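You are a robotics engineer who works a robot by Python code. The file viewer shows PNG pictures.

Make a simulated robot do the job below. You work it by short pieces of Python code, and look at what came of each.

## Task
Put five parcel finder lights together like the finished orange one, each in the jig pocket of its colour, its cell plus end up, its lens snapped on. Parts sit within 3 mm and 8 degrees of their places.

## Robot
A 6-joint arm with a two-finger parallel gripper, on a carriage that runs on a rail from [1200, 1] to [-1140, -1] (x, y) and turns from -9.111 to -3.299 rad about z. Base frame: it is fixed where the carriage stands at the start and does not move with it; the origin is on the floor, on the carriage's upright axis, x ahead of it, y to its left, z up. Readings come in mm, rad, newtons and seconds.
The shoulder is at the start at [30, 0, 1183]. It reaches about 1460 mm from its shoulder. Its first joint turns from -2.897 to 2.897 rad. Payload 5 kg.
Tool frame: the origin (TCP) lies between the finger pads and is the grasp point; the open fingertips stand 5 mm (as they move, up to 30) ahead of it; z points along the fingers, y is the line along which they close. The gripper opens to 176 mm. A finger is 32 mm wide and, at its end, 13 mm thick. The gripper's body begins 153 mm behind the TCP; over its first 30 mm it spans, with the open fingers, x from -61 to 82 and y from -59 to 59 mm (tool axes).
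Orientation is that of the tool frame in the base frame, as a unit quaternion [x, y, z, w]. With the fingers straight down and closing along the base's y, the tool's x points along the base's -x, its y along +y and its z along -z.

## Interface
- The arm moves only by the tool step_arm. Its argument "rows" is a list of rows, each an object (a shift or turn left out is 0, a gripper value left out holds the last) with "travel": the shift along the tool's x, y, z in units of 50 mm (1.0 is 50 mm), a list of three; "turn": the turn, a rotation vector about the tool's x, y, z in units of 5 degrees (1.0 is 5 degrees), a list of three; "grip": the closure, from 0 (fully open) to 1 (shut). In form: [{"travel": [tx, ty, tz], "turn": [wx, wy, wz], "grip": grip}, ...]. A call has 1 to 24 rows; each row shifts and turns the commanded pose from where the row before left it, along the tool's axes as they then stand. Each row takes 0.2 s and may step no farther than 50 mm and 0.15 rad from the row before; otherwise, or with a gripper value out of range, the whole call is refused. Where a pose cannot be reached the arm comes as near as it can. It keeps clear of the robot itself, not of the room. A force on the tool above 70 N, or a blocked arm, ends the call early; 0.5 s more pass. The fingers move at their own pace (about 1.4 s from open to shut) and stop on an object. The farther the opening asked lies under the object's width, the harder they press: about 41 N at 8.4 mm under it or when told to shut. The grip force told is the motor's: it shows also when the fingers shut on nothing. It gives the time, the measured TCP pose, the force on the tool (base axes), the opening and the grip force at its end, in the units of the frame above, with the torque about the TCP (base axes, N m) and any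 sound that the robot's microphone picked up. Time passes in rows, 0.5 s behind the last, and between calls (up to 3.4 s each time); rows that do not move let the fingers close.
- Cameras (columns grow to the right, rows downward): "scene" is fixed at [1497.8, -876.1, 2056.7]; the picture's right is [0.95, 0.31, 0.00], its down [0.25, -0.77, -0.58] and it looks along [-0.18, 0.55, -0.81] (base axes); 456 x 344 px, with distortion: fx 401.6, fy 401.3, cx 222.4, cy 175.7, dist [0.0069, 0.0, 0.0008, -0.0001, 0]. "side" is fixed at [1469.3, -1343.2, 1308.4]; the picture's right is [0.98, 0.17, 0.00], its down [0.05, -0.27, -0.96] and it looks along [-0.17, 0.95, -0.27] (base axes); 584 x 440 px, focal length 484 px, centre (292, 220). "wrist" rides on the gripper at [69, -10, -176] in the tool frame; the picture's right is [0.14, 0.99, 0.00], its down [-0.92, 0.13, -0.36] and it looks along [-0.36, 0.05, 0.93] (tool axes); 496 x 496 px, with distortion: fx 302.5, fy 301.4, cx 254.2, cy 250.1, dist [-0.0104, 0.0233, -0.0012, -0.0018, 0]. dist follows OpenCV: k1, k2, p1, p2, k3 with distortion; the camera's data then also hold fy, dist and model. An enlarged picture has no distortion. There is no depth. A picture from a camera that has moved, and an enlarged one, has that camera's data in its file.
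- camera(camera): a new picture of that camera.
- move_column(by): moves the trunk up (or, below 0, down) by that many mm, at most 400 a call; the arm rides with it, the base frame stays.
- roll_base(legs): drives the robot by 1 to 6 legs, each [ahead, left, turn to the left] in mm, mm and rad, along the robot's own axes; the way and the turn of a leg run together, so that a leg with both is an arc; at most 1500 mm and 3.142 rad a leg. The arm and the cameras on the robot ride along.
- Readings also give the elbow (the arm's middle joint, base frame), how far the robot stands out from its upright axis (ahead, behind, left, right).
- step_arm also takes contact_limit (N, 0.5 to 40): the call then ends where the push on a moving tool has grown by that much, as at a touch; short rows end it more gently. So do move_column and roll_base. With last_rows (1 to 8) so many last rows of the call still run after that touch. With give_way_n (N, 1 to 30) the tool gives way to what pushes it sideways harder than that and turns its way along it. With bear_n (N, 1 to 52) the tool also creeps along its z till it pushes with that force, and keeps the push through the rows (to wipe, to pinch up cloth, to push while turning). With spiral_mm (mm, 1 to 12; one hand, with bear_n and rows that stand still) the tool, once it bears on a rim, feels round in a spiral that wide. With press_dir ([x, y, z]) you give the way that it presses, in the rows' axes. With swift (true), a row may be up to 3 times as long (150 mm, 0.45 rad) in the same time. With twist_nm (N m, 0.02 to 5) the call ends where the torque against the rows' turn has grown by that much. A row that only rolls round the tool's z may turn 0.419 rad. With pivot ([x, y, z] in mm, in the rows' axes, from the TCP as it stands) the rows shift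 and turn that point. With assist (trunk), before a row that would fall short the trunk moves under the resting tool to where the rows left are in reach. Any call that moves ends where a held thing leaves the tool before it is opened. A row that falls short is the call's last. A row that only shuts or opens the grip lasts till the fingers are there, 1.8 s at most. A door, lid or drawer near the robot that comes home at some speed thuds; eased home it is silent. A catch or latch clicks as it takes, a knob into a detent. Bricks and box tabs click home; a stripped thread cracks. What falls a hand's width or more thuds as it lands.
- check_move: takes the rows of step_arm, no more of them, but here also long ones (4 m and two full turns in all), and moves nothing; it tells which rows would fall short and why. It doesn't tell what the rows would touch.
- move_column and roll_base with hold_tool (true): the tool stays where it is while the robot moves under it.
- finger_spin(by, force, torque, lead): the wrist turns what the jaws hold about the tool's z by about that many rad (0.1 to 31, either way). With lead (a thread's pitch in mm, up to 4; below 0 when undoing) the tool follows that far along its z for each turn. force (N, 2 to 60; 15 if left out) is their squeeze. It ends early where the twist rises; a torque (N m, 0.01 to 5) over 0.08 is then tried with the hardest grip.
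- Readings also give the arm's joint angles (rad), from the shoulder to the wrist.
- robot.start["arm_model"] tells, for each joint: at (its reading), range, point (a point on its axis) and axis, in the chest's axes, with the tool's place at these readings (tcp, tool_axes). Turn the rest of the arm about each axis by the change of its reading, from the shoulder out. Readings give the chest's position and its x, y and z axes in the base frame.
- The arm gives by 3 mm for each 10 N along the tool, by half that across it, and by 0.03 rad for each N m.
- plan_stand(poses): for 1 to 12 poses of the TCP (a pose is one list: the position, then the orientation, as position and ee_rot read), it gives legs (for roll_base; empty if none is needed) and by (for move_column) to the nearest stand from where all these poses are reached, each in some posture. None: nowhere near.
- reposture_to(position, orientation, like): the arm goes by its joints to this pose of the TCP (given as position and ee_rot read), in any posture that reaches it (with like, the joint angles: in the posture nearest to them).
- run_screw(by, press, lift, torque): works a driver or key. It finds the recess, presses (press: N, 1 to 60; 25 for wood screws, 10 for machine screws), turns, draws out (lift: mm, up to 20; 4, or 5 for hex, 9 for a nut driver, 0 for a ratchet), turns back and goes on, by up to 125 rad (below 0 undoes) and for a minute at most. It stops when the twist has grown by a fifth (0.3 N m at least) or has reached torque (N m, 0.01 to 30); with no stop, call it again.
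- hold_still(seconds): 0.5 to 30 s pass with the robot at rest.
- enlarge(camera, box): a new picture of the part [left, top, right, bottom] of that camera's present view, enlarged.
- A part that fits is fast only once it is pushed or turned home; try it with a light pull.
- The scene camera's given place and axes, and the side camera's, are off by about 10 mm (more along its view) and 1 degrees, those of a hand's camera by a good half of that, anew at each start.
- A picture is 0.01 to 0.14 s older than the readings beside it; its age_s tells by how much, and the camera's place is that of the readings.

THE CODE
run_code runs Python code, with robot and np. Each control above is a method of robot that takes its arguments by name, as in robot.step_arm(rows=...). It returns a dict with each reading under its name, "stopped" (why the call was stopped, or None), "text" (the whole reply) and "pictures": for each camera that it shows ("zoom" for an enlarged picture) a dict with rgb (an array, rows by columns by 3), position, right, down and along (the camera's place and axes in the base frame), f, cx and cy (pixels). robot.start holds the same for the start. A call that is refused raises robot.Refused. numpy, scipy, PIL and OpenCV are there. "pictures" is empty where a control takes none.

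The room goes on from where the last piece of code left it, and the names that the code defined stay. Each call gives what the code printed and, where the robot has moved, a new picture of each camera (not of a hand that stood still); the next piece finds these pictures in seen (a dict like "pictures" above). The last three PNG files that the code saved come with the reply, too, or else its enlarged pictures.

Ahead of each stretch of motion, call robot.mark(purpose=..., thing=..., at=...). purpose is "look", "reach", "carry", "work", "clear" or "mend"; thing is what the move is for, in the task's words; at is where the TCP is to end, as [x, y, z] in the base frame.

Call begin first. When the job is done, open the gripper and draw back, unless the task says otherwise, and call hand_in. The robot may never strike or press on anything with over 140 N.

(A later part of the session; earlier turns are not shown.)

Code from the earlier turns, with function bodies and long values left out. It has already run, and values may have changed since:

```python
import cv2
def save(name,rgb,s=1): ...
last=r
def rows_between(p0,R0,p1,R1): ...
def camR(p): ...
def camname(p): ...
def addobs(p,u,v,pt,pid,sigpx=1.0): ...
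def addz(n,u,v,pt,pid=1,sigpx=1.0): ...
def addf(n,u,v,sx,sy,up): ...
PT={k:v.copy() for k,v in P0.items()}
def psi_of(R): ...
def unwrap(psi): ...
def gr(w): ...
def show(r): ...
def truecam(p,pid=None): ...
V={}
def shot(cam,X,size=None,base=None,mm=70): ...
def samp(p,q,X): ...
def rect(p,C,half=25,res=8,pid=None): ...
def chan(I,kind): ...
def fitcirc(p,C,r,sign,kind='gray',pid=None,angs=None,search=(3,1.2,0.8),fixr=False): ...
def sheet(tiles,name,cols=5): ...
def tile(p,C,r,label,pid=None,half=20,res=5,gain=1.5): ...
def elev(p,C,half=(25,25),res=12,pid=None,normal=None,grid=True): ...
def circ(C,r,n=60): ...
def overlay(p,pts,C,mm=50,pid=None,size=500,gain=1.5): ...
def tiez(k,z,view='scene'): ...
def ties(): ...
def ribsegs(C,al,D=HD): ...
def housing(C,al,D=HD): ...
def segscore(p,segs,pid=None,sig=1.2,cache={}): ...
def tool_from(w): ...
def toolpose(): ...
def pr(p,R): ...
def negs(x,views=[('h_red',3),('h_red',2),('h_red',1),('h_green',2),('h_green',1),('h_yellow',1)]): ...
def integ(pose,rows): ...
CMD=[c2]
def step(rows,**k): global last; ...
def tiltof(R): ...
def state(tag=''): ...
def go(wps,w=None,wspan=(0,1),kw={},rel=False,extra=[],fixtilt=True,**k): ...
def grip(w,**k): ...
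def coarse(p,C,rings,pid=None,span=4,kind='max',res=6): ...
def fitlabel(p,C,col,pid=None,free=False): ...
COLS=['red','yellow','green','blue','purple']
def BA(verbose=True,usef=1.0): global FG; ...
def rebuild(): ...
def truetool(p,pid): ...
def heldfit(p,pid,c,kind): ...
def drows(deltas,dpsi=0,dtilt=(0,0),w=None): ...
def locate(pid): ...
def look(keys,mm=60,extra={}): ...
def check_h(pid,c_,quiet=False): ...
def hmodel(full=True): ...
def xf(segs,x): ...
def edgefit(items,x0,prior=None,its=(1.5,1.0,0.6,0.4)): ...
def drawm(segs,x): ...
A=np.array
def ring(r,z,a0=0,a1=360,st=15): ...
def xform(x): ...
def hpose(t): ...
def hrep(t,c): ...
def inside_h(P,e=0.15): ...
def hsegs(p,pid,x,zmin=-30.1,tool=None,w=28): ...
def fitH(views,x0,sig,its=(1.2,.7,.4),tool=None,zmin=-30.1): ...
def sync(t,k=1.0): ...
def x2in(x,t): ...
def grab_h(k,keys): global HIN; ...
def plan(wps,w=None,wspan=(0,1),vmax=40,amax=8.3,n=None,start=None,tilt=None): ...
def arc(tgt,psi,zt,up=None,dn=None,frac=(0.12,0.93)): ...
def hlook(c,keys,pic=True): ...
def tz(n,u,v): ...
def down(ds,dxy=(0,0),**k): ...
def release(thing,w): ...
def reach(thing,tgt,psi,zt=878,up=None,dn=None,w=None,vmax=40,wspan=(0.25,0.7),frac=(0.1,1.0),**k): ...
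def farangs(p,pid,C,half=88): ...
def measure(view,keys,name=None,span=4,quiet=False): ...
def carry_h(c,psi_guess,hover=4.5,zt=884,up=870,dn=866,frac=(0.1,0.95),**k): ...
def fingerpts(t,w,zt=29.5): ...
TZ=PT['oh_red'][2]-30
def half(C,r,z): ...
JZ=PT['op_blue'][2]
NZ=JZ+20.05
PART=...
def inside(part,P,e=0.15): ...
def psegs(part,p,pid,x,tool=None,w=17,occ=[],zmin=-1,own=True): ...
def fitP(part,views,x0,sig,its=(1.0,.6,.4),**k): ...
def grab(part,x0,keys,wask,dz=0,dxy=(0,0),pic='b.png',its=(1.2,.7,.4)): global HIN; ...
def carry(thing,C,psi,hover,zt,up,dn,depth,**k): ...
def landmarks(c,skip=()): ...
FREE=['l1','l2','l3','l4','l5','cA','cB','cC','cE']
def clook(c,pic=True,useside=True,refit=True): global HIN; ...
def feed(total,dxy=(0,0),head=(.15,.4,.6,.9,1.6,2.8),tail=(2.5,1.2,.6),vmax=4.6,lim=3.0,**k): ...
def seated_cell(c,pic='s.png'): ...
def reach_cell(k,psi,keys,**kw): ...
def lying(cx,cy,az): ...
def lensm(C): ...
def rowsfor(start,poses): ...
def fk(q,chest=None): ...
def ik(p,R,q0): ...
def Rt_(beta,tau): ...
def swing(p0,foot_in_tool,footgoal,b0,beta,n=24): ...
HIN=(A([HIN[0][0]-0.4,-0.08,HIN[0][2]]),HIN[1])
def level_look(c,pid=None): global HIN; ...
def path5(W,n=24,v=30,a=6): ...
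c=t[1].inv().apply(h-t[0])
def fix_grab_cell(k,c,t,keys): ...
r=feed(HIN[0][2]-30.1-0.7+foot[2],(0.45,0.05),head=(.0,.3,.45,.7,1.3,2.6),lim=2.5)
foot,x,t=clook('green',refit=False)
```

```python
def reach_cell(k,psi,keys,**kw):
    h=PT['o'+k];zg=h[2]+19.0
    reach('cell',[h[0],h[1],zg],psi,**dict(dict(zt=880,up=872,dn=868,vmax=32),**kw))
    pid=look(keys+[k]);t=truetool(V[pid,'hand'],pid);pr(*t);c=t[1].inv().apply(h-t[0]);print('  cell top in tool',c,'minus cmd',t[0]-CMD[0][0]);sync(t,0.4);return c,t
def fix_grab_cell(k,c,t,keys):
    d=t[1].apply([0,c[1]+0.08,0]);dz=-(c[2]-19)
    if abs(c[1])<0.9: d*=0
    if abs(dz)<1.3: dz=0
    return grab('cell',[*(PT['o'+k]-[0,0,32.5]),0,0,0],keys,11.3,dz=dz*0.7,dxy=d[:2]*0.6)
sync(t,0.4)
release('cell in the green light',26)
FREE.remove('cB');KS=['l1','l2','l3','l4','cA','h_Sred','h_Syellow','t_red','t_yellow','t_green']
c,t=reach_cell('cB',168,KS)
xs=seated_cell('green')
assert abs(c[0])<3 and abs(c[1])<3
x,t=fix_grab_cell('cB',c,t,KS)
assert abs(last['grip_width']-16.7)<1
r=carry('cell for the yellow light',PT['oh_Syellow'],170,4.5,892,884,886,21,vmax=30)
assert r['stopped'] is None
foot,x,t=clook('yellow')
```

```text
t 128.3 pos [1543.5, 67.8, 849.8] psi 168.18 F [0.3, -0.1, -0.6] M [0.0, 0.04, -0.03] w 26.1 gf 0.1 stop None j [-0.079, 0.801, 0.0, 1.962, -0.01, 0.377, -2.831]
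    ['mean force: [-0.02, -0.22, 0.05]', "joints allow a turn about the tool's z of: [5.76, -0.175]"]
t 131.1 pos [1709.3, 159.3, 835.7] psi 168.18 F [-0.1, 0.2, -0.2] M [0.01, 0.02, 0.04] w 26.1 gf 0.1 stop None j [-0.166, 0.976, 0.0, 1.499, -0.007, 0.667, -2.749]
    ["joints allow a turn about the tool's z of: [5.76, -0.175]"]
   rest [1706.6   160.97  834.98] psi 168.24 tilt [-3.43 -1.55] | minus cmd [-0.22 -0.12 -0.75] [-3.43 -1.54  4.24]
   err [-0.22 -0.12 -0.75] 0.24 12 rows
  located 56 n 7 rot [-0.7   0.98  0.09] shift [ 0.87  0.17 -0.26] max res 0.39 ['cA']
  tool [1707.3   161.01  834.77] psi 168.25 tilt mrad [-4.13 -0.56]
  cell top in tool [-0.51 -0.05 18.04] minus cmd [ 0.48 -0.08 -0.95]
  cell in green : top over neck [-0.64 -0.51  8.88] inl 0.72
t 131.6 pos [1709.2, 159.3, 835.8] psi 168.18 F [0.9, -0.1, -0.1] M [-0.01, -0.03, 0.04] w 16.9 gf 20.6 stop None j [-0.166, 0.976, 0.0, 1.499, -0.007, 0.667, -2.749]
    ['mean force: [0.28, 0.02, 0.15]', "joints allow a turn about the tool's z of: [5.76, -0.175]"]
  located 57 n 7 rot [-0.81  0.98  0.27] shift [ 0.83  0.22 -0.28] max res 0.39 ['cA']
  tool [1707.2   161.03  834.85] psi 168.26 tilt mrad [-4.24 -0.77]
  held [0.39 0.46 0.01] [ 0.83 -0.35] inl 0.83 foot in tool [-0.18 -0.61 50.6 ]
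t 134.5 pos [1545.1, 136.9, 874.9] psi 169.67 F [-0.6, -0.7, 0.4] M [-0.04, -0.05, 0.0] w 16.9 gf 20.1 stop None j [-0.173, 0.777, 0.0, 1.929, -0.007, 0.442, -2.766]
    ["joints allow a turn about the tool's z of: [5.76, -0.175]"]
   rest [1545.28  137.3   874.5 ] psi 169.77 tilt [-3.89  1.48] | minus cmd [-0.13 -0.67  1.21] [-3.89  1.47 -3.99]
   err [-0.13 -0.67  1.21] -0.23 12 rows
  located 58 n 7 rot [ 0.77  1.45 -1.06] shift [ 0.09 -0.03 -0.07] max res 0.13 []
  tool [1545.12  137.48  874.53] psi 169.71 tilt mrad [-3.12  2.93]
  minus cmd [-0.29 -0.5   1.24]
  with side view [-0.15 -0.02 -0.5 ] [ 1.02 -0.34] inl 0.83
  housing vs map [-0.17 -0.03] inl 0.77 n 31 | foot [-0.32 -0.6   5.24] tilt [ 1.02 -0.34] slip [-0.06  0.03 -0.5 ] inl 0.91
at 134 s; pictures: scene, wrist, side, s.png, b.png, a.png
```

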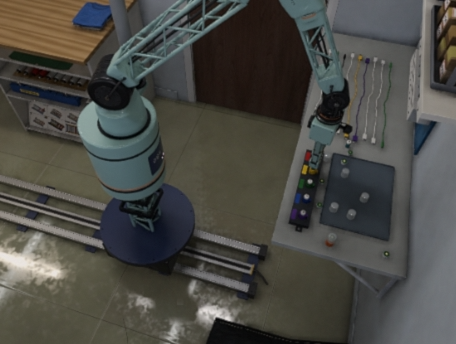

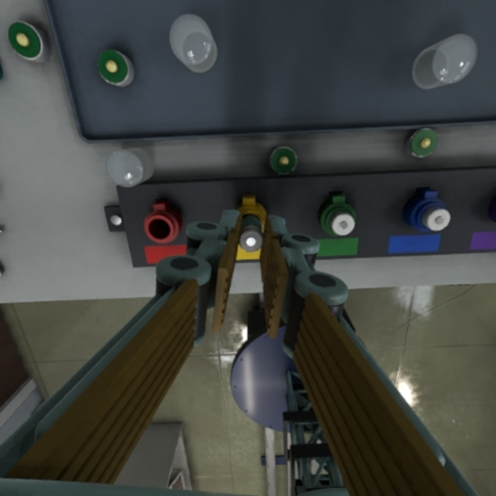

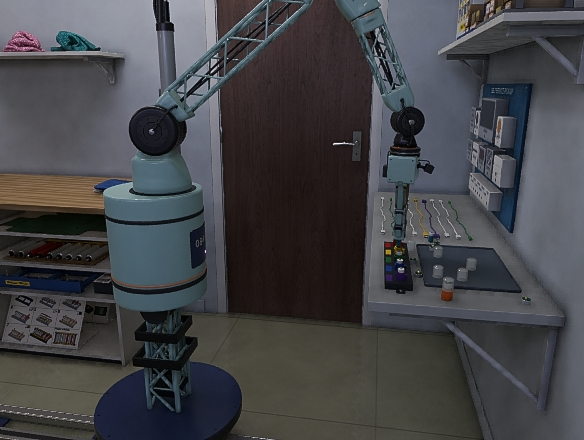

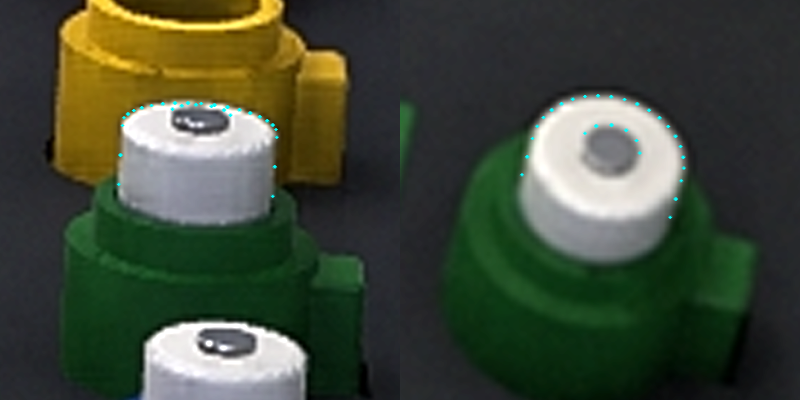

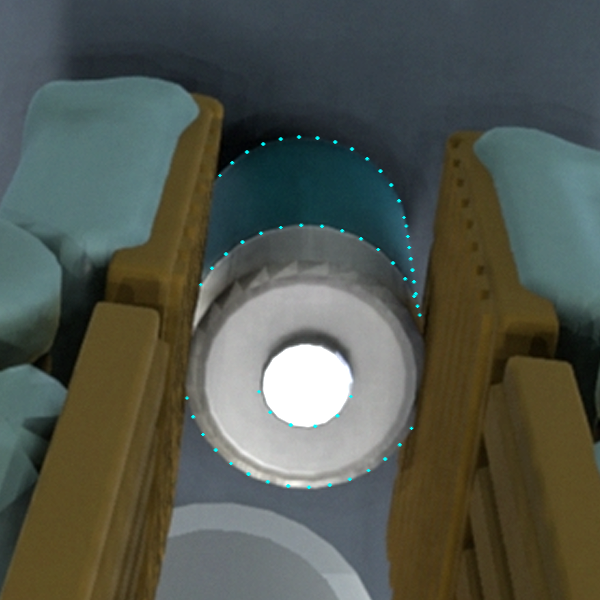

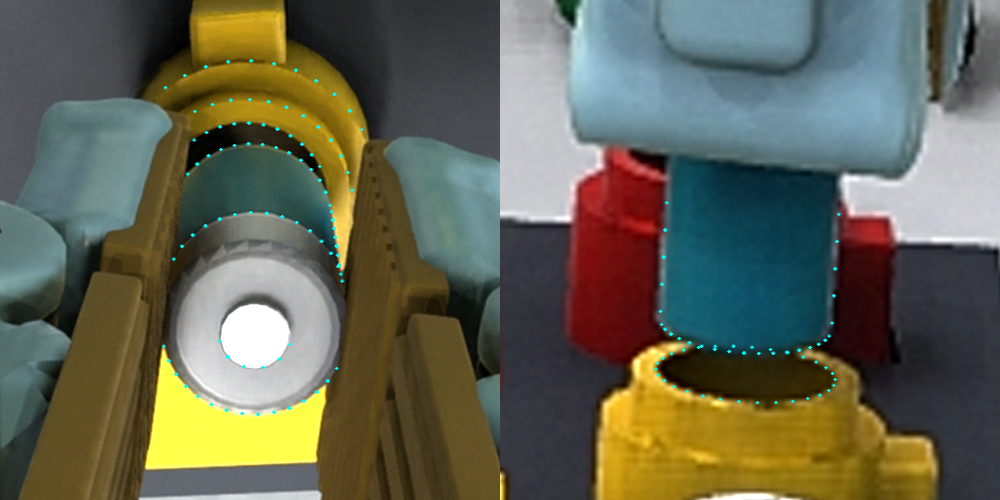

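```python
sync(t,0.3)
step(drows([[0.15,0.45,-1.5],[0,0,-1.3],[0,0,-0.8]]))
foot,x,t=clook('yellow',refit=False)
```

```text
t 135.4 pos [1544.9, 138.6, 870.2] psi 169.79 F [0.0, -0.5, -1.1] M [-0.02, -0.01, -0.01] w 16.9 gf 19.5 stop None j [-0.175, 0.782, 0.0, 1.929, -0.007, 0.435, -2.765]
    ["joints allow a turn about the tool's z of: [5.76, -0.175]"]
  located 59 n 7 rot [-0.35 -0.39 -0.03] shift [ 0.65 -0.12 -1.19] max res 0.11 []
  tool [1544.83  138.66  869.93] psi 169.71 tilt mrad [-3.36  3.18]
  minus cmd [-0.64  0.38 -0.13]
  housing vs map [-0.09  0.03] inl 0.48 n 33 | foot [-0.7   0.52  0.64] tilt [ 1.01 -0.33] slip [0. 0. 0.] inl 0.92
at 135 s; pictures: scene, wrist, side, a.png
```

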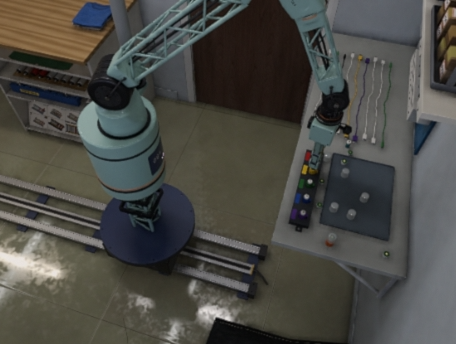

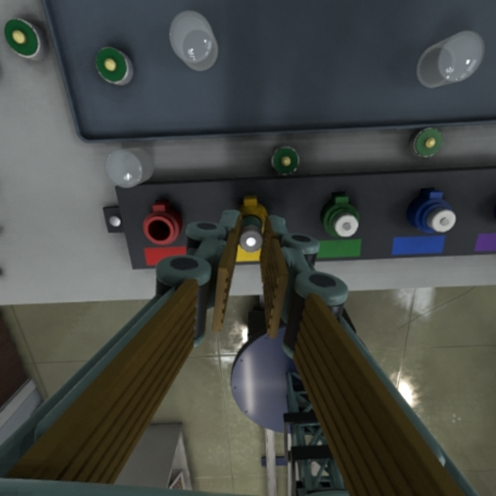

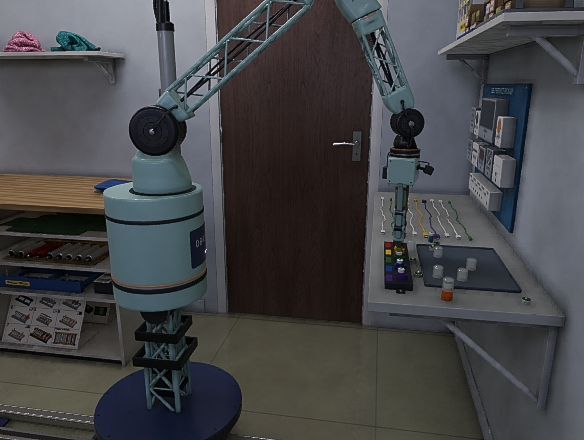

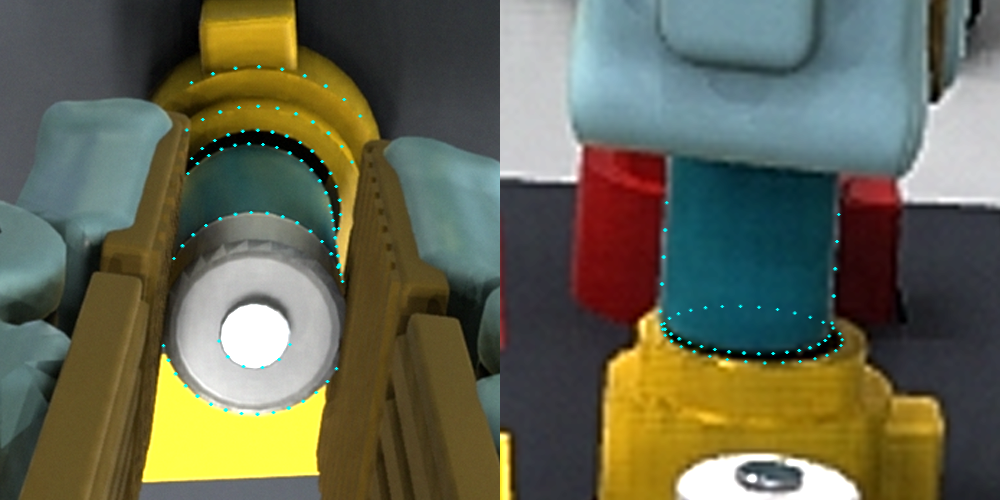

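```python
r=feed(HIN[0][2]-30.1-0.3+foot[2],(0.4,-0.2),head=(.1,.35,.45,.7,1.3,2.6),lim=2.5)
foot,x,t=clook('yellow',refit=False)
```

```text
t 138.1 pos [1544.7, 137.3, 849.2] psi 169.67 F [0.4, -0.2, -0.8] M [0.0, -0.01, 0.0] w 16.9 gf 19.8 stop None j [-0.173, 0.81, 0.0, 1.934, -0.005, 0.394, -2.768]
    ["joints allow a turn about the tool's z of: [5.76, -0.175]"]
  located 60 n 5 rot [ 0.32  1.12 -1.42] shift [0.4  0.74 0.17] max res 1.14 ['t_green']
  tool [1545.74  137.67  849.15] psi 169.69 tilt mrad [-1.42 -4.52]
  minus cmd [-0.13 -0.4   0.44]
  housing vs map [-0.15 -0.05] inl 0.83 n 18 | foot [  0.67  -0.29 -20.14] tilt [ 1.11 -0.77] slip [0. 0. 0.] inl 0.88
at 138 s; pictures: scene, wrist, side, a.png
```

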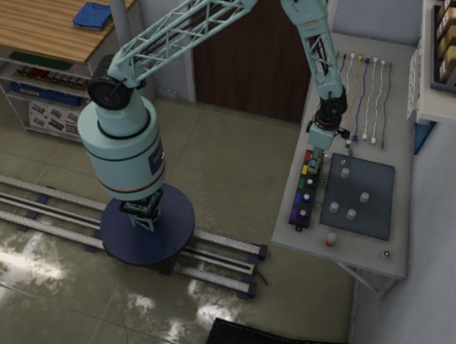

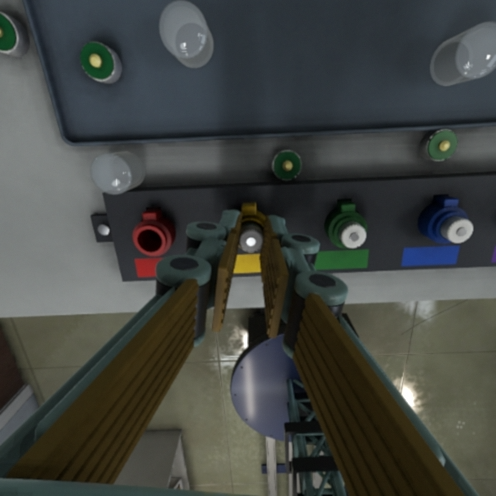

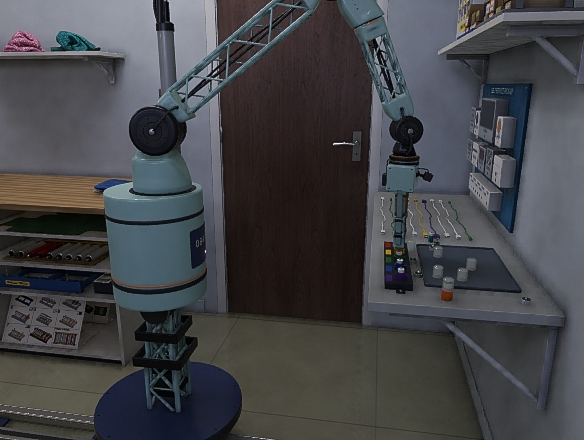

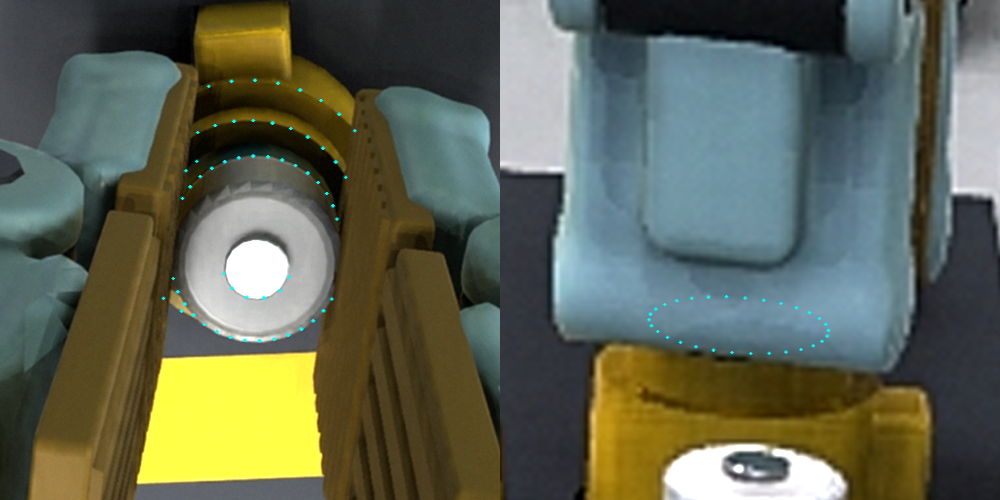

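```python
sync(t,0.3)
release('cell in the yellow light',26)
FREE.remove('cA');KS=['l1','l2','l3','h_Sred','t_red','t_yellow']
c,t=reach_cell('cA',172,KS,dn=862)
xs=seated_cell('yellow')
assert abs(c[0])<3 and abs(c[1])<3
x,t=fix_grab_cell('cA',c,t,KS)
assert abs(last['grip_width']-16.7)<1
r=carry('cell for the red light',PT['oh_Sred'],174,4.5,892,882,886,21,vmax=30)
assert r['stopped'] is None
foot,x,t=clook('red')
```

```text
t 138.8 pos [1544.6, 137.3, 849.4] psi 169.67 F [-0.1, -0.4, 0.5] M [0.03, 0.04, 0.01] w 25.7 gf 0.1 stop None j [-0.173, 0.81, 0.0, 1.934, -0.005, 0.394, -2.768]
    ['mean force: [0.05, -0.22, 0.26]', "joints allow a turn about the tool's z of: [5.76, -0.175]"]
t 141.8 pos [1663.7, 328.6, 832.9] psi 172.09 F [0.7, 0.0, -0.7] M [0.03, 0.02, 0.02] w 26.0 gf 0.0 stop None j [-0.358, 0.981, 0.0, 1.492, 0.0, 0.667, -2.628]
    ["joints allow a turn about the tool's z of: [5.585, -0.349]"]
   rest [1661.35  327.7   833.15] psi 172.11 tilt [ 0.57 -2.06] | minus cmd [-1.94 -0.73  1.43] [ 0.57 -2.06  2.  ]
   err [-1.94 -0.73  1.43] 0.11 13 rows
  located 61 n 3 rot [-0.    0.16 -0.07] shift [ 1.05  0.32 -0.73] max res 0.03 []
  tool [1662.37  328.02  832.43] psi 172.11 tilt mrad [ 0.57 -1.9 ]
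  cell top in tool [ 0.82 -0.51 19.71] minus cmd [-0.92 -0.41  0.7 ]
  cell in yellow : top over neck [-0.12 -0.52  9.17] inl 0.66
t 142.6 pos [1663.7, 328.6, 832.8] psi 172.09 F [0.8, 0.1, -0.3] M [0.01, 0.02, -0.03] w 16.5 gf 20.0 stop None j [-0.358, 0.981, 0.0, 1.492, 0.0, 0.667, -2.628]
    ['mean force: [0.29, -0.09, 0.3]', "joints allow a turn about the tool's z of: [5.585, -0.349]"]
  located 62 n 3 rot [ 0.16 -0.24 -0.15] shift [ 1.04  0.24 -0.72] max res 0.02 []
  tool [1662.44  328.03  832.32] psi 172.11 tilt mrad [ 1.04 -2.34]
  held [ 0.59 -0.2   0.  ] [-0.16 -0.22] inl 0.71 foot in tool [ 1.29  0.04 52.09]
t 145.5 pos [1542.5, 210.8, 874.4] psi 174.27 F [0.0, 0.6, 0.9] M [0.03, -0.04, 0.02] w 16.5 gf 19.9 stop None j [-0.271, 0.789, 0.0, 1.892, 0.002, 0.463, -2.754]
    ["joints allow a turn about the tool's z of: [5.76, -0.175]"]
   rest [1541.69  211.44  874.96] psi 174.21 tilt [1.31 0.89] | minus cmd [-1.19  0.82  0.19] [1.31 0.89 3.67]
   err [-1.19  0.82  0.19] 0.21 12 rows
  located 63 n 5 rot [-1.03 -0.42 -0.91] shift [ 1.43 -0.39 -0.38] max res 0.04 []
  tool [1543.2   210.94  874.55] psi 174.16 tilt mrad [0.29 0.47]
  minus cmd [ 0.32  0.32 -0.22]
  with side view [-0.12 -0.02 -0.3 ] [-0.3  -0.29] inl 0.80
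  housing vs map [-0.22 -0.11] inl 0.78 n 32 | foot [0.5  0.4  3.99] tilt [-0.3  -0.29] slip [-0.02 -0.05 -0.29] inl 0.92
at 145 s; pictures: scene, wrist, side, s.png, b.png, a.png
```

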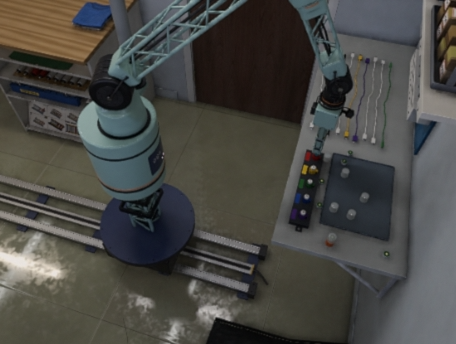

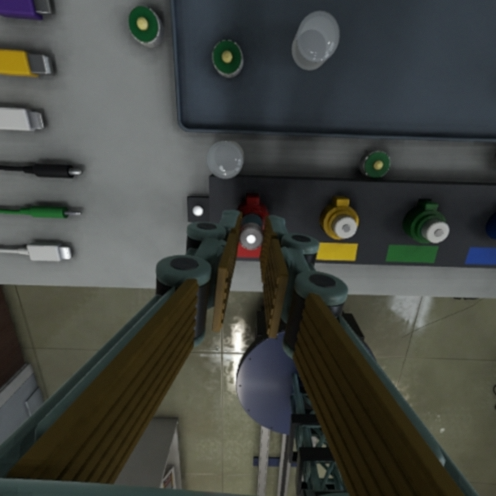

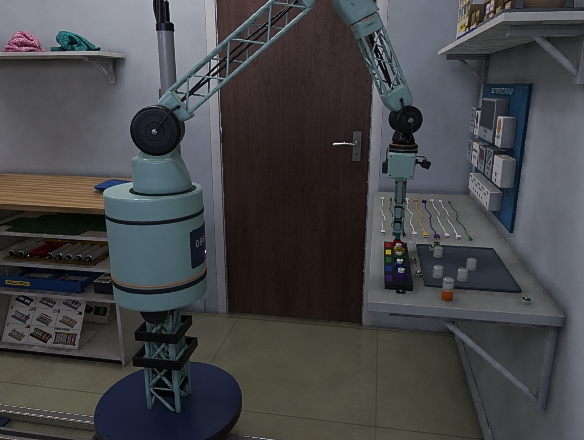

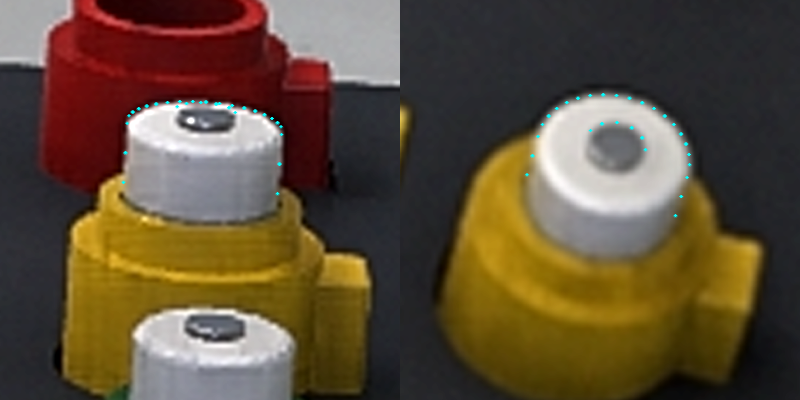

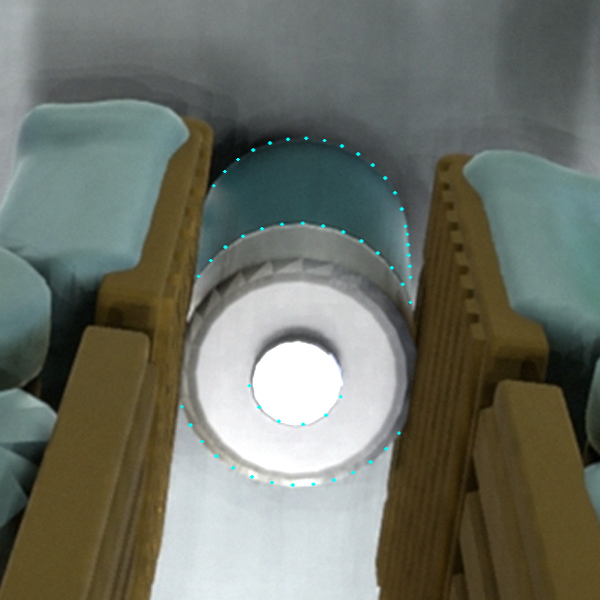

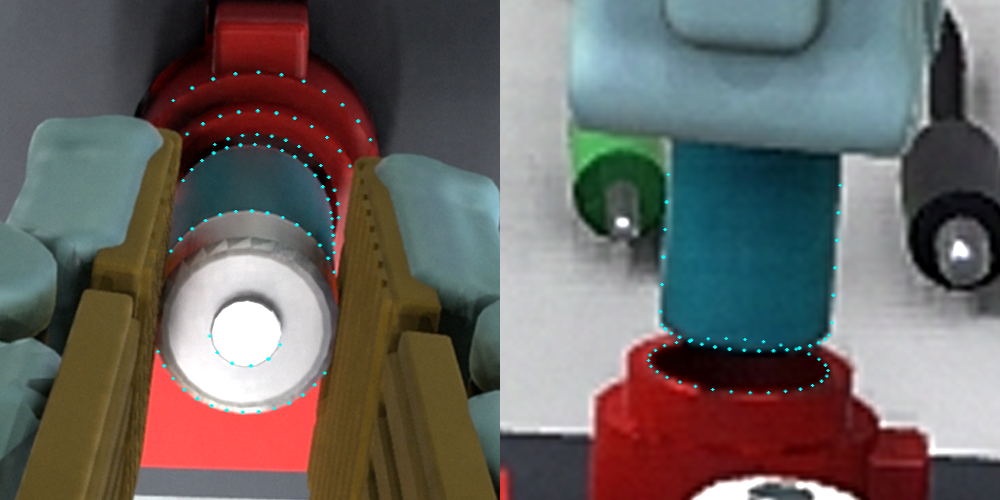

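```python
r=feed(HIN[0][2]-30.1-0.5+foot[2],(-0.15,-0.1),head=(1.0,1.2,.8,.5,.5,.5,.7,1.3,2.6),lim=2.5)
foot,x,t=clook('red',refit=False)
```

```text
t 148.7 pos [1544.2, 211.7, 849.7] psi 174.27 F [0.8, 0.3, -0.3] M [-0.04, 0.05, 0.0] w 16.5 gf 20.1 stop None j [-0.271, 0.822, 0.0, 1.894, 0.0, 0.429, -2.752]
    ["joints allow a turn about the tool's z of: [5.76, -0.175]"]
  located 64 n 4 rot [-1.25 -0.53 -1.57] shift [0.14 0.31 0.15] max res 0.82 ['t_yellow']
  tool [1543.01  211.99  848.8 ] psi 174.12 tilt mrad [-1.44  2.16]
  minus cmd [ 0.28  1.47 -0.2 ]
  housing vs map [-0.3   0.84] inl 0.84 n 19 | foot [  0.29   0.4  -21.76] tilt [-0.4  -0.19] slip [0. 0. 0.] inl 0.87
at 149 s; pictures: scene, wrist, side, a.png
```

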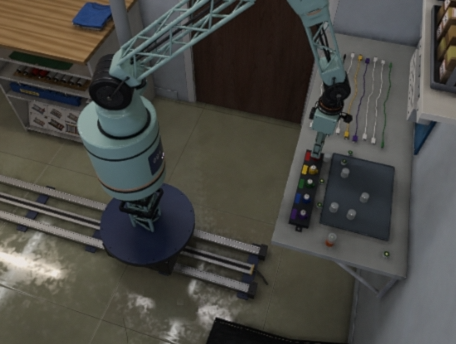

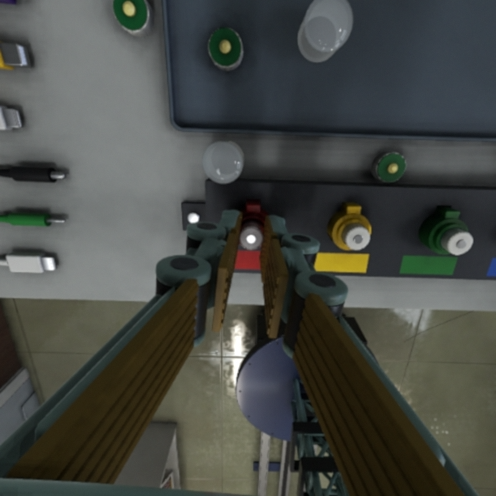

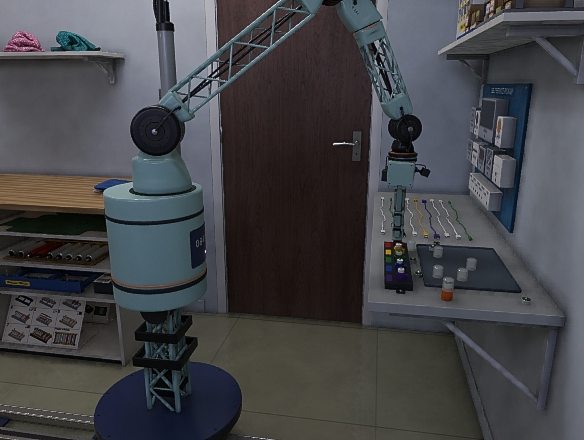

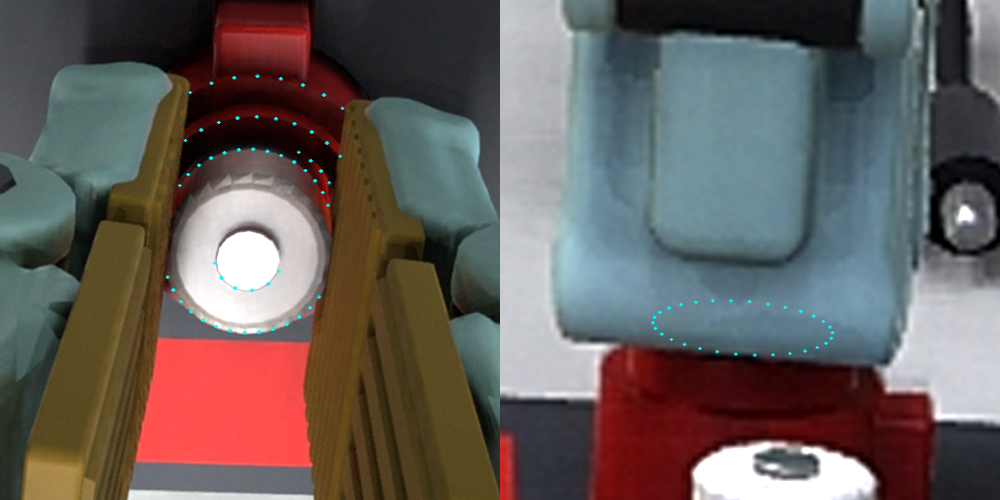

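```python
sync(t,0.3)
def gridrect(p,pid,C,half=30,res=14,gain=2):
    T=np.clip(rect(p,A(C,float),half,res,pid).astype(float)*gain,0,255).astype(np.uint8).copy()
    for x_ in range(int(np.ceil(C[0]-half)),int(C[0]+half)):
        u=int(round((x_-C[0]+half)*res));cv2.line(T,(u,0),(u,22 if x_%5==0 else 8),(255,255,0),1)
        if x_%10==0: cv2.putText(T,str(x_),(u-16,36),0,.4,(255,255,0),1)
    for y_ in range(int(np.ceil(C[1]-half)),int(C[1]+half)):
        v=int(round((half-(y_-C[1]))*res));cv2.line(T,(0,v),(22 if y_%5==0 else 8,v),(255,255,0),1)
        if y_%10==0: cv2.putText(T,str(y_),(24,v+4),0,.4,(255,255,0),1)
    return T
for v in (20,28,29,53,58,60): print(v,truecam(V[v,'base'],v)['position'])
sheet([gridrect(V[60,'l3'],60,[1595,109,JZ],27,12),gridrect(V[60,'l3'],60,[1595,109,TZ+4],27,12)],'a.png',2)
sheet([gridrect(V[53,'l4'],53,[1598,-4,JZ],27,12),gridrect(V[53,'l4'],53,[1598,-4,TZ+4],27,12)],'b.png',2)
sd=shot('side',[1600,-80,790]);save('c.png',elev(sd,A([1605,-78,792]),(45,20),12,normal=[0,1,0]))
```

```text
20 [1611.85  133.71 1021.15]
28 [1592.83  112.32 1023.19]
29 [1593.12  112.33 1002.07]
53 [1612.32   60.3  1047.21]
58 [1613.6   132.87 1047.8 ]
60 [1612.94  132.75 1022.92]
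at 149 s; pictures: a.png, b.png, c.png
```

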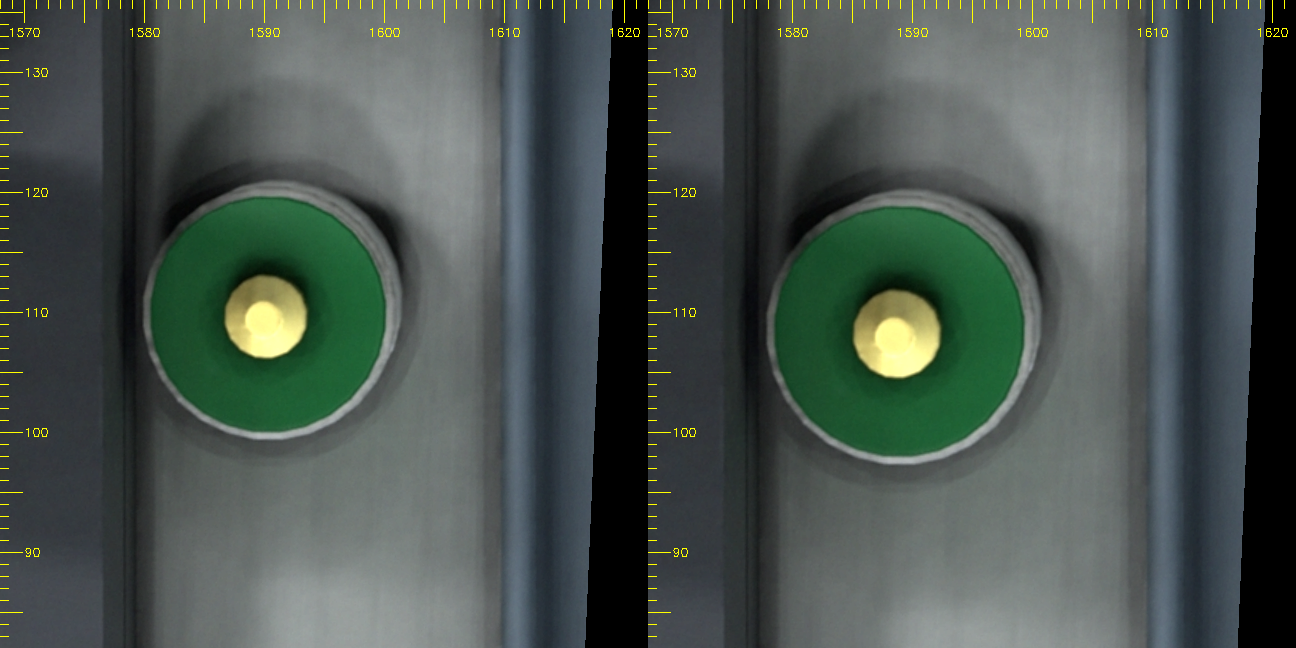

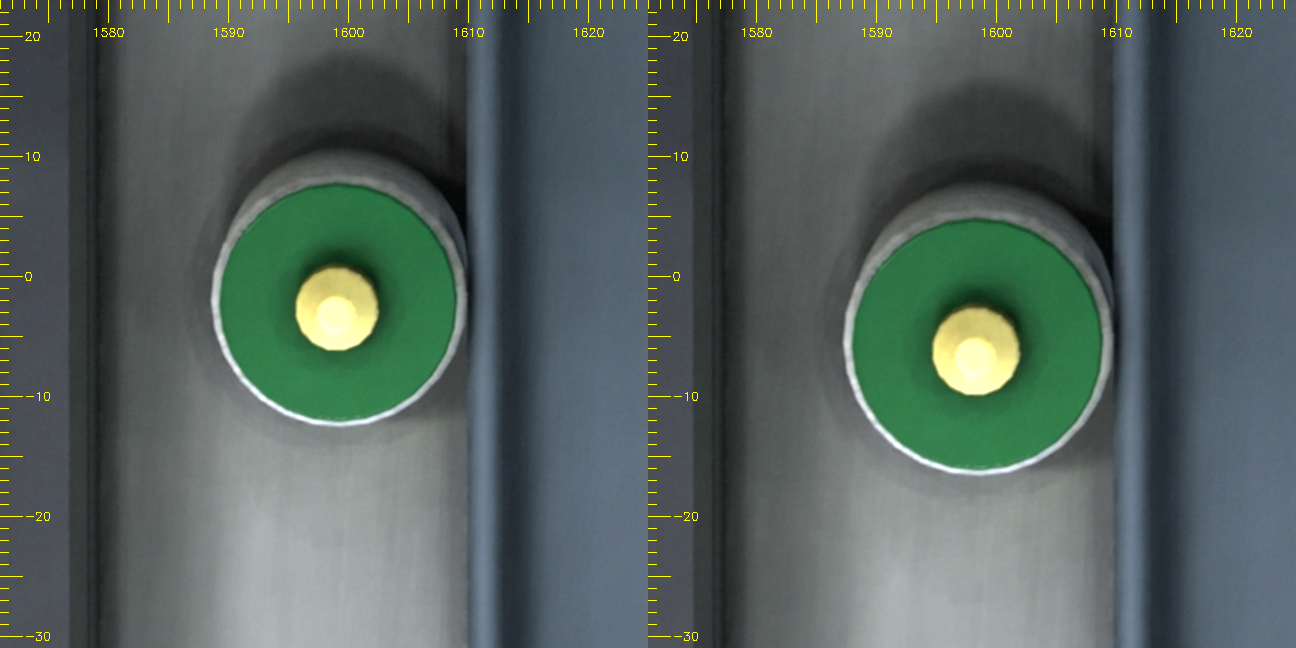

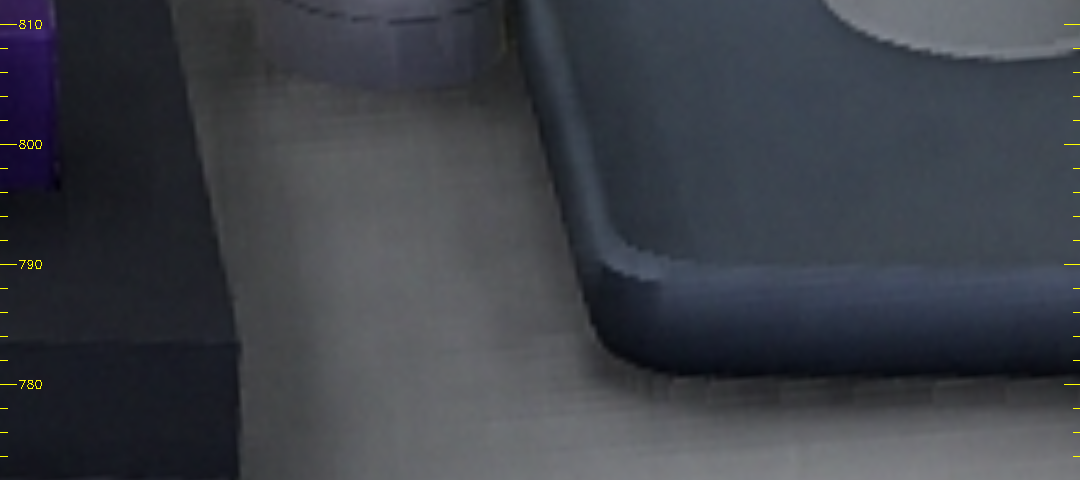

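```python
CZ=NZ+8.5
for c_ in COLS: PT['oc_S'+c_]=PT['oh_S'+c_]*[1,1,0]+[0,0,CZ]
def update_cells(cs=COLS,pic='ms.png'):
    ks=['c_S'+c_ for c_ in cs]
    for k in ks: V['scene',k]=shot('scene',PT['o'+k])
    out=measure('scene',ks,pic,span=2,quiet=True)
    for k,o in out.items():
        print('  ',k,(o[0]-PT['op_'+k[3:]])[:2],'inl %.2f'%o[3],end=';')
        if o[3]>0.75: PT['o'+k]=o[0]
    print()
def reach_cap(k,psi,keys,off=(0,0),above=4.5,w=31,**kw):
    h=PT['o'+k];zg=h[2]-10.8+30+above
    reach('LED cap',[h[0]+off[0],h[1]+off[1],zg],psi,**dict(dict(zt=884,up=876,dn=852,vmax=32,w=w),**kw))
    pid=look(keys+[k]);t=truetool(V[pid,'hand'],pid);pr(*t);c=t[1].inv().apply(h-[0,0,10.8]-t[0]);print('  cap foot in tool',c,'minus cmd',t[0]-CMD[0][0]);sync(t,0.4);return c,t
release('cell in the red light',26)
c,t=reach_cap('l1',90,['l2','l3','t_red','t_yellow'],frac=(0.1,0.9))
xs=seated_cell('red');update_cells()
```

```text
t 149.5 pos [1544.1, 211.8, 849.8] psi 174.27 F [-0.4, 0.7, 0.4] M [-0.01, 0.0, -0.02] w 25.8 gf 0.1 stop None j [-0.271, 0.822, 0.0, 1.894, 0.002, 0.428, -2.754]
    ['mean force: [0.12, -0.15, -0.11]', "joints allow a turn about the tool's z of: [5.76, -0.175]"]
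t 153.0 pos [1678.6, 290.9, 815.8] psi 90.32 F [-1.3, 0.2, -1.2] M [-0.04, -0.01, -0.01] w 30.0 gf 0.1 stop None j [-0.312, 1.005, 0.0, 1.478, 0.0, 0.663, -1.244]
    ["joints allow a turn about the tool's z of: [4.189, -1.745]"]
   rest [1678.91  291.62  815.28] psi 90.08 tilt [-2.08  2.24] | minus cmd [0.7  0.49 0.56] [-2.08  2.24  1.36]
   err [0.7  0.49 0.56] 0.08 15 rows
  located 65 n 2 rot [-0.19  0.19  0.49] shift [-0.33 -0.66  0.3 ] max res 0.01 []
  tool [1678.51  290.92  815.56] psi 90.11 tilt mrad [-2.27  2.43]
  cap foot in tool [-0.29  0.21 35.35] minus cmd [ 0.3  -0.21  0.85]
  cell in red : top over neck [-0.03  4.69  4.81] inl 0.79
   c_Sred [-0.71  0.95] inl 1.00;   c_Syellow [ 0.7  -0.36] inl 1.00;   c_Sgreen [-0.65  0.07] inl 1.00;   c_Sblue [-0.13 -0.37] inl 1.00;   c_Spurple [ 0.61 -0.19] inl 1.00;
at 153 s; pictures: scene, wrist, side, s.png, ms.png
```

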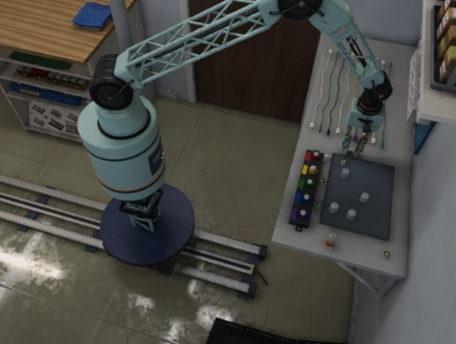

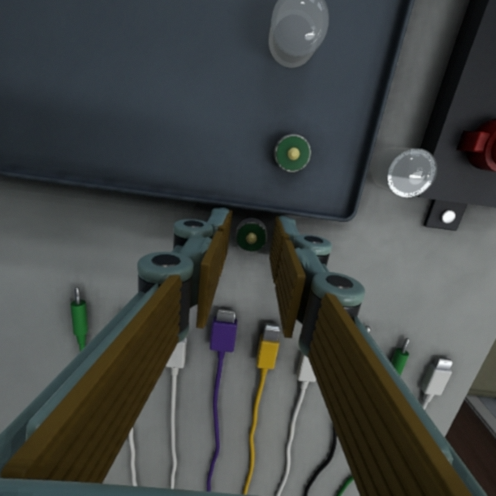

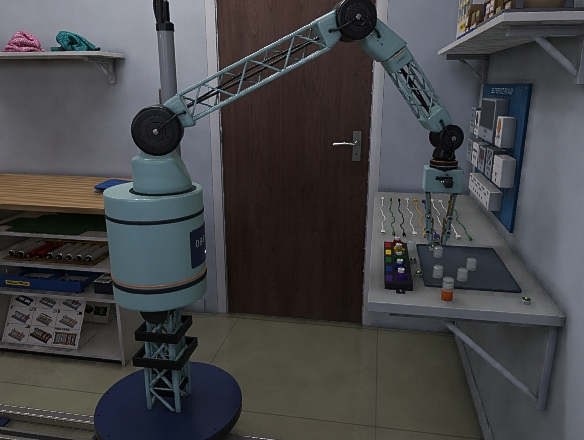

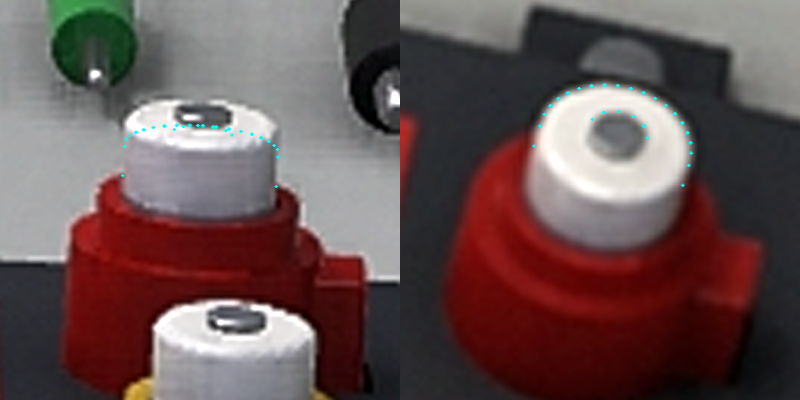

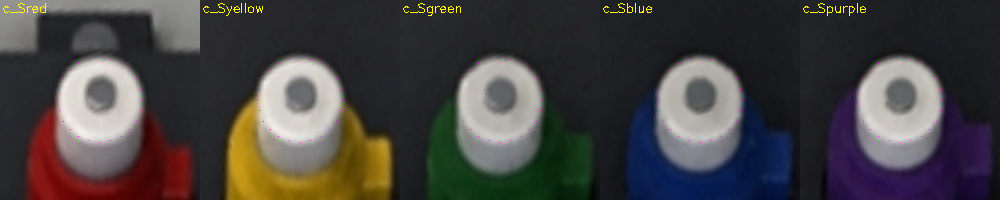

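```python
def capfit(ph,pid,C):
    return fitcirc(ph,coarse(ph,C,[(10.15,-1,None)],pid,3,'green'),10.15,-1,'green',pid,None,search=(1,.6))
def grab_cap(k,c,t,keys,dxy=None,lim=2,w=16.6):
    global HIN
    gap=c[2]-29.6
    if dxy is None: dxy=t[1].apply([0,(c[1]+.08)*0.6*(abs(c[1])>0.8),0])[:2]
    ds=[min(1.4,max(0.3,gap-1.2)/3)]*int(np.ceil(max(0.3,gap-1.2)/min(1.4,max(0.3,gap-1.2)/3)))+[0.6]*6
    rows=drows([[dxy[0]*(i==0),dxy[1]*(i==0),-d] for i,d in enumerate(ds)])+drows([[0,0,0.7]])
    r=step(rows,contact_limit=lim,last_rows=1)
    pid=look(keys+[k]);t=truetool(V[pid,'hand'],pid);c=t[1].inv().apply(PT['o'+k]-[0,0,10.8]-t[0]);print('  cap foot in tool',c);CMD[0]=t
    assert c[2]<31.5,'stopped high'
    grip(w);pid=look(keys);ph=V[pid,'hand'];t=truetool(ph,pid);pr(*t)
    C=t[0]+t[1].apply([c[0],-0.08,c[2]-10.8]);o=capfit(ph,pid,C);ci=t[1].inv().apply(o[0]-t[0])
    HIN=(ci+t[1].inv().apply([0,0,-10.8]),t[1].inv());print('  held: foot in tool',HIN[0],'r %.2f inl %.2f'%(o[1],o[3]))
    sheet([overlay(ph,[circ(o[0],10.15,36),circ(o[0]-[0,0,10.8],11,36)],o[0],45,pid,size=500,gain=2)],'b.png',1);return t
FREE.remove('l1')
t=grab_cap('l1',c,t,['l2','l3','t_red','t_yellow'])
```

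```text
t 155.5 pos [1677.7, 290.9, 810.7] psi 90.32 F [0.7, 0.4, -0.3] M [0.02, -0.04, 0.0] w 30.0 gf 0.0 stop None j [-0.314, 1.011, 0.0, 1.482, -0.002, 0.653, -1.243]
    ["joints allow a turn about the tool's z of: [4.189, -1.745]", 'a touch in row 7; it went on from row 11']
  located 66 n 2 rot [-0.24  0.08 -0.35] shift [-0.17 -0.07 -0.74] max res 0.01 []
  cap foot in tool [-0.52 -0.82 30.09]
t 156.0 pos [1677.8, 291.0, 810.5] psi 90.32 F [-0.9, 0.1, -0.2] M [0.01, 0.02, 0.02] w 22.1 gf 20.0 stop None j [-0.314, 1.011, 0.0, 1.482, -0.002, 0.653, -1.243]
    ['mean force: [-0.01, 0.14, 0.11]', "joints allow a turn about the tool's z of: [4.189, -1.745]"]
  located 67 n 1 rot [-0.09  0.08  0.02] shift [-0.14 -0.17  0.01] max res 0.00 []
  tool [1677.61  290.7   810.96] psi 90.22 tilt mrad [-2.26  1.02]
  held: foot in tool [-0.54  0.03 30.09] r 10.20 inl 0.98
at 156 s; pictures: scene, wrist, side, b.png
```

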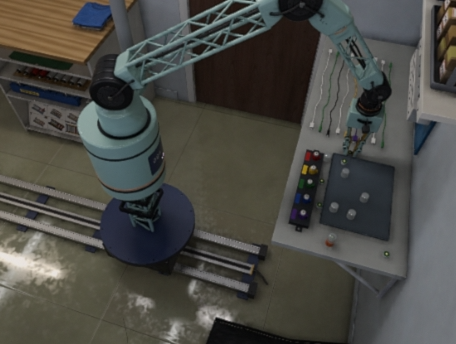

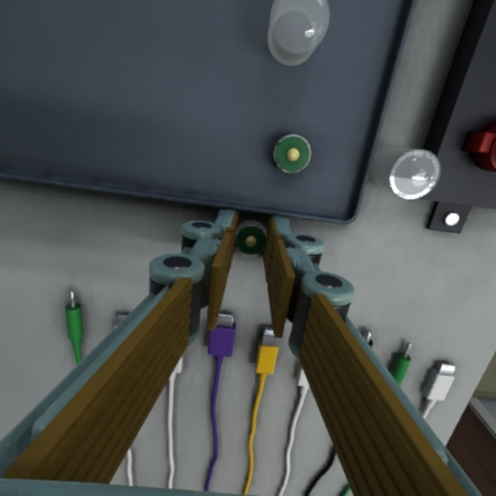

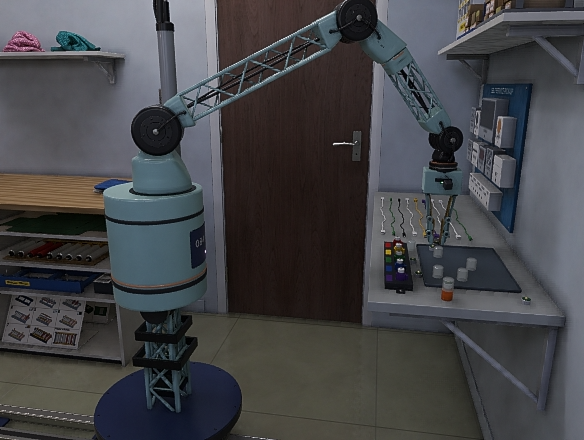

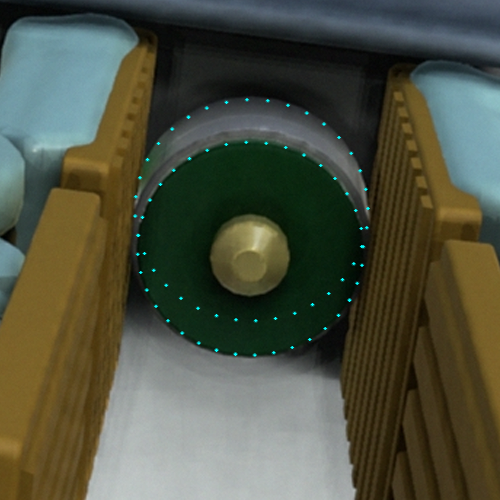

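```python
PART['cap']=dict(solids=[(0,11,0,10),(0,10.15,10,10.8),(0,3.4,10.8,15)],rings=[(10.15,10.8,'all'),(11,0,'near')],sil=[(11,0.5,9.5)])
BARE=list(COLS)
def llook(c,pic=True,side=True):
    global HIN
    ks=landmarks(c)+['c_S'+d for d in BARE if d!=c and abs(COLS.index(d)-COLS.index(c))<=2]
    pid=look(ks);ph=V[pid,'hand'];t=truetool(ph,pid);x0=hpose(t);pr(*t);print('  minus cmd',t[0]-CMD[0][0])
    o=capfit(ph,pid,x0[:3]+t[1].apply([0,0,-10.8]));x=x0.copy();x[:3]=o[0]-t[1].apply([0,0,-10.8]);C=PT['oc_S'+c]
    sd=shot('side',C+[0,0,3]);w=last['grip_width'];X0=np.r_[C-[0,0,32.5],0,0,0]
    if side:
        xs,fs,it=fitP('cap',[(ph,pid),(sd,None)],x,[.5,.5,.7,.05,.05,.01],tool=t,w=w,its=(.8,.5,.35));print('  with side view',xs[:3]-x[:3],'inl %.2f n %d'%(fs,len(it[1][2])))
    foot=x[:3]-C;print('  foot',foot,'slip',(x-x0)[:3],'r %.2f inl %.2f'%(o[1],o[3]))
    pts=[circ(x[:3],11,36),circ(x[:3]+[0,0,10.8],10.15,36)];pc=[circ(C,8.45,30),circ(C-[0,0,8.3],8.45,30)]
    if pic: sheet([overlay(ph,pts[1:]+pc[1:],x[:3]+[0,0,4],50,pid,size=500,gain=1.8),overlay(sd,pts+pc,x[:3]+[0,0,2],50,gain=1.8,size=500)],'a.png',2)
    HIN=x2in(x,t);return foot,x,t
r=carry('LED cap for the red light',PT['oc_Sred'],90,5,880,862,874,4.5,vmax=28)
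assert r['stopped'] is None
foot,x,t=llook('red')
```

```text
t 158.7 pos [1543.4, 211.0, 860.3] psi 89.68 F [0.4, 0.5, -1.0] M [-0.02, -0.01, 0.01] w 22.1 gf 19.1 stop None j [-0.271, 0.806, 0.0, 1.894, 0.0, 0.44, -1.279]
    ["joints allow a turn about the tool's z of: [4.189, -1.745]"]
   rest [1542.93  211.48  859.81] psi 89.63 tilt [0.09 0.69] | minus cmd [-0.89  0.19 -1.96] [ 0.08  0.7  -6.41]
   err [-0.89  0.19 -1.96] -0.37 12 rows
  located 68 n 6 rot [ 1.7  -3.86  0.16] shift [ 0.21 -0.47  0.21] max res 0.07 []
  tool [1543.79  211.3   860.12] psi 89.64 tilt mrad [ 1.78 -3.17]
  minus cmd [-0.02  0.01 -1.65]
  with side view [ 0.05  0.16 -0.59] inl 0.60 n 43
  foot [0.07 0.08 3.35] slip [-0.    0.01  0.  ] r 10.19 inl 0.94
at 159 s; pictures: scene, wrist, side, a.png
```

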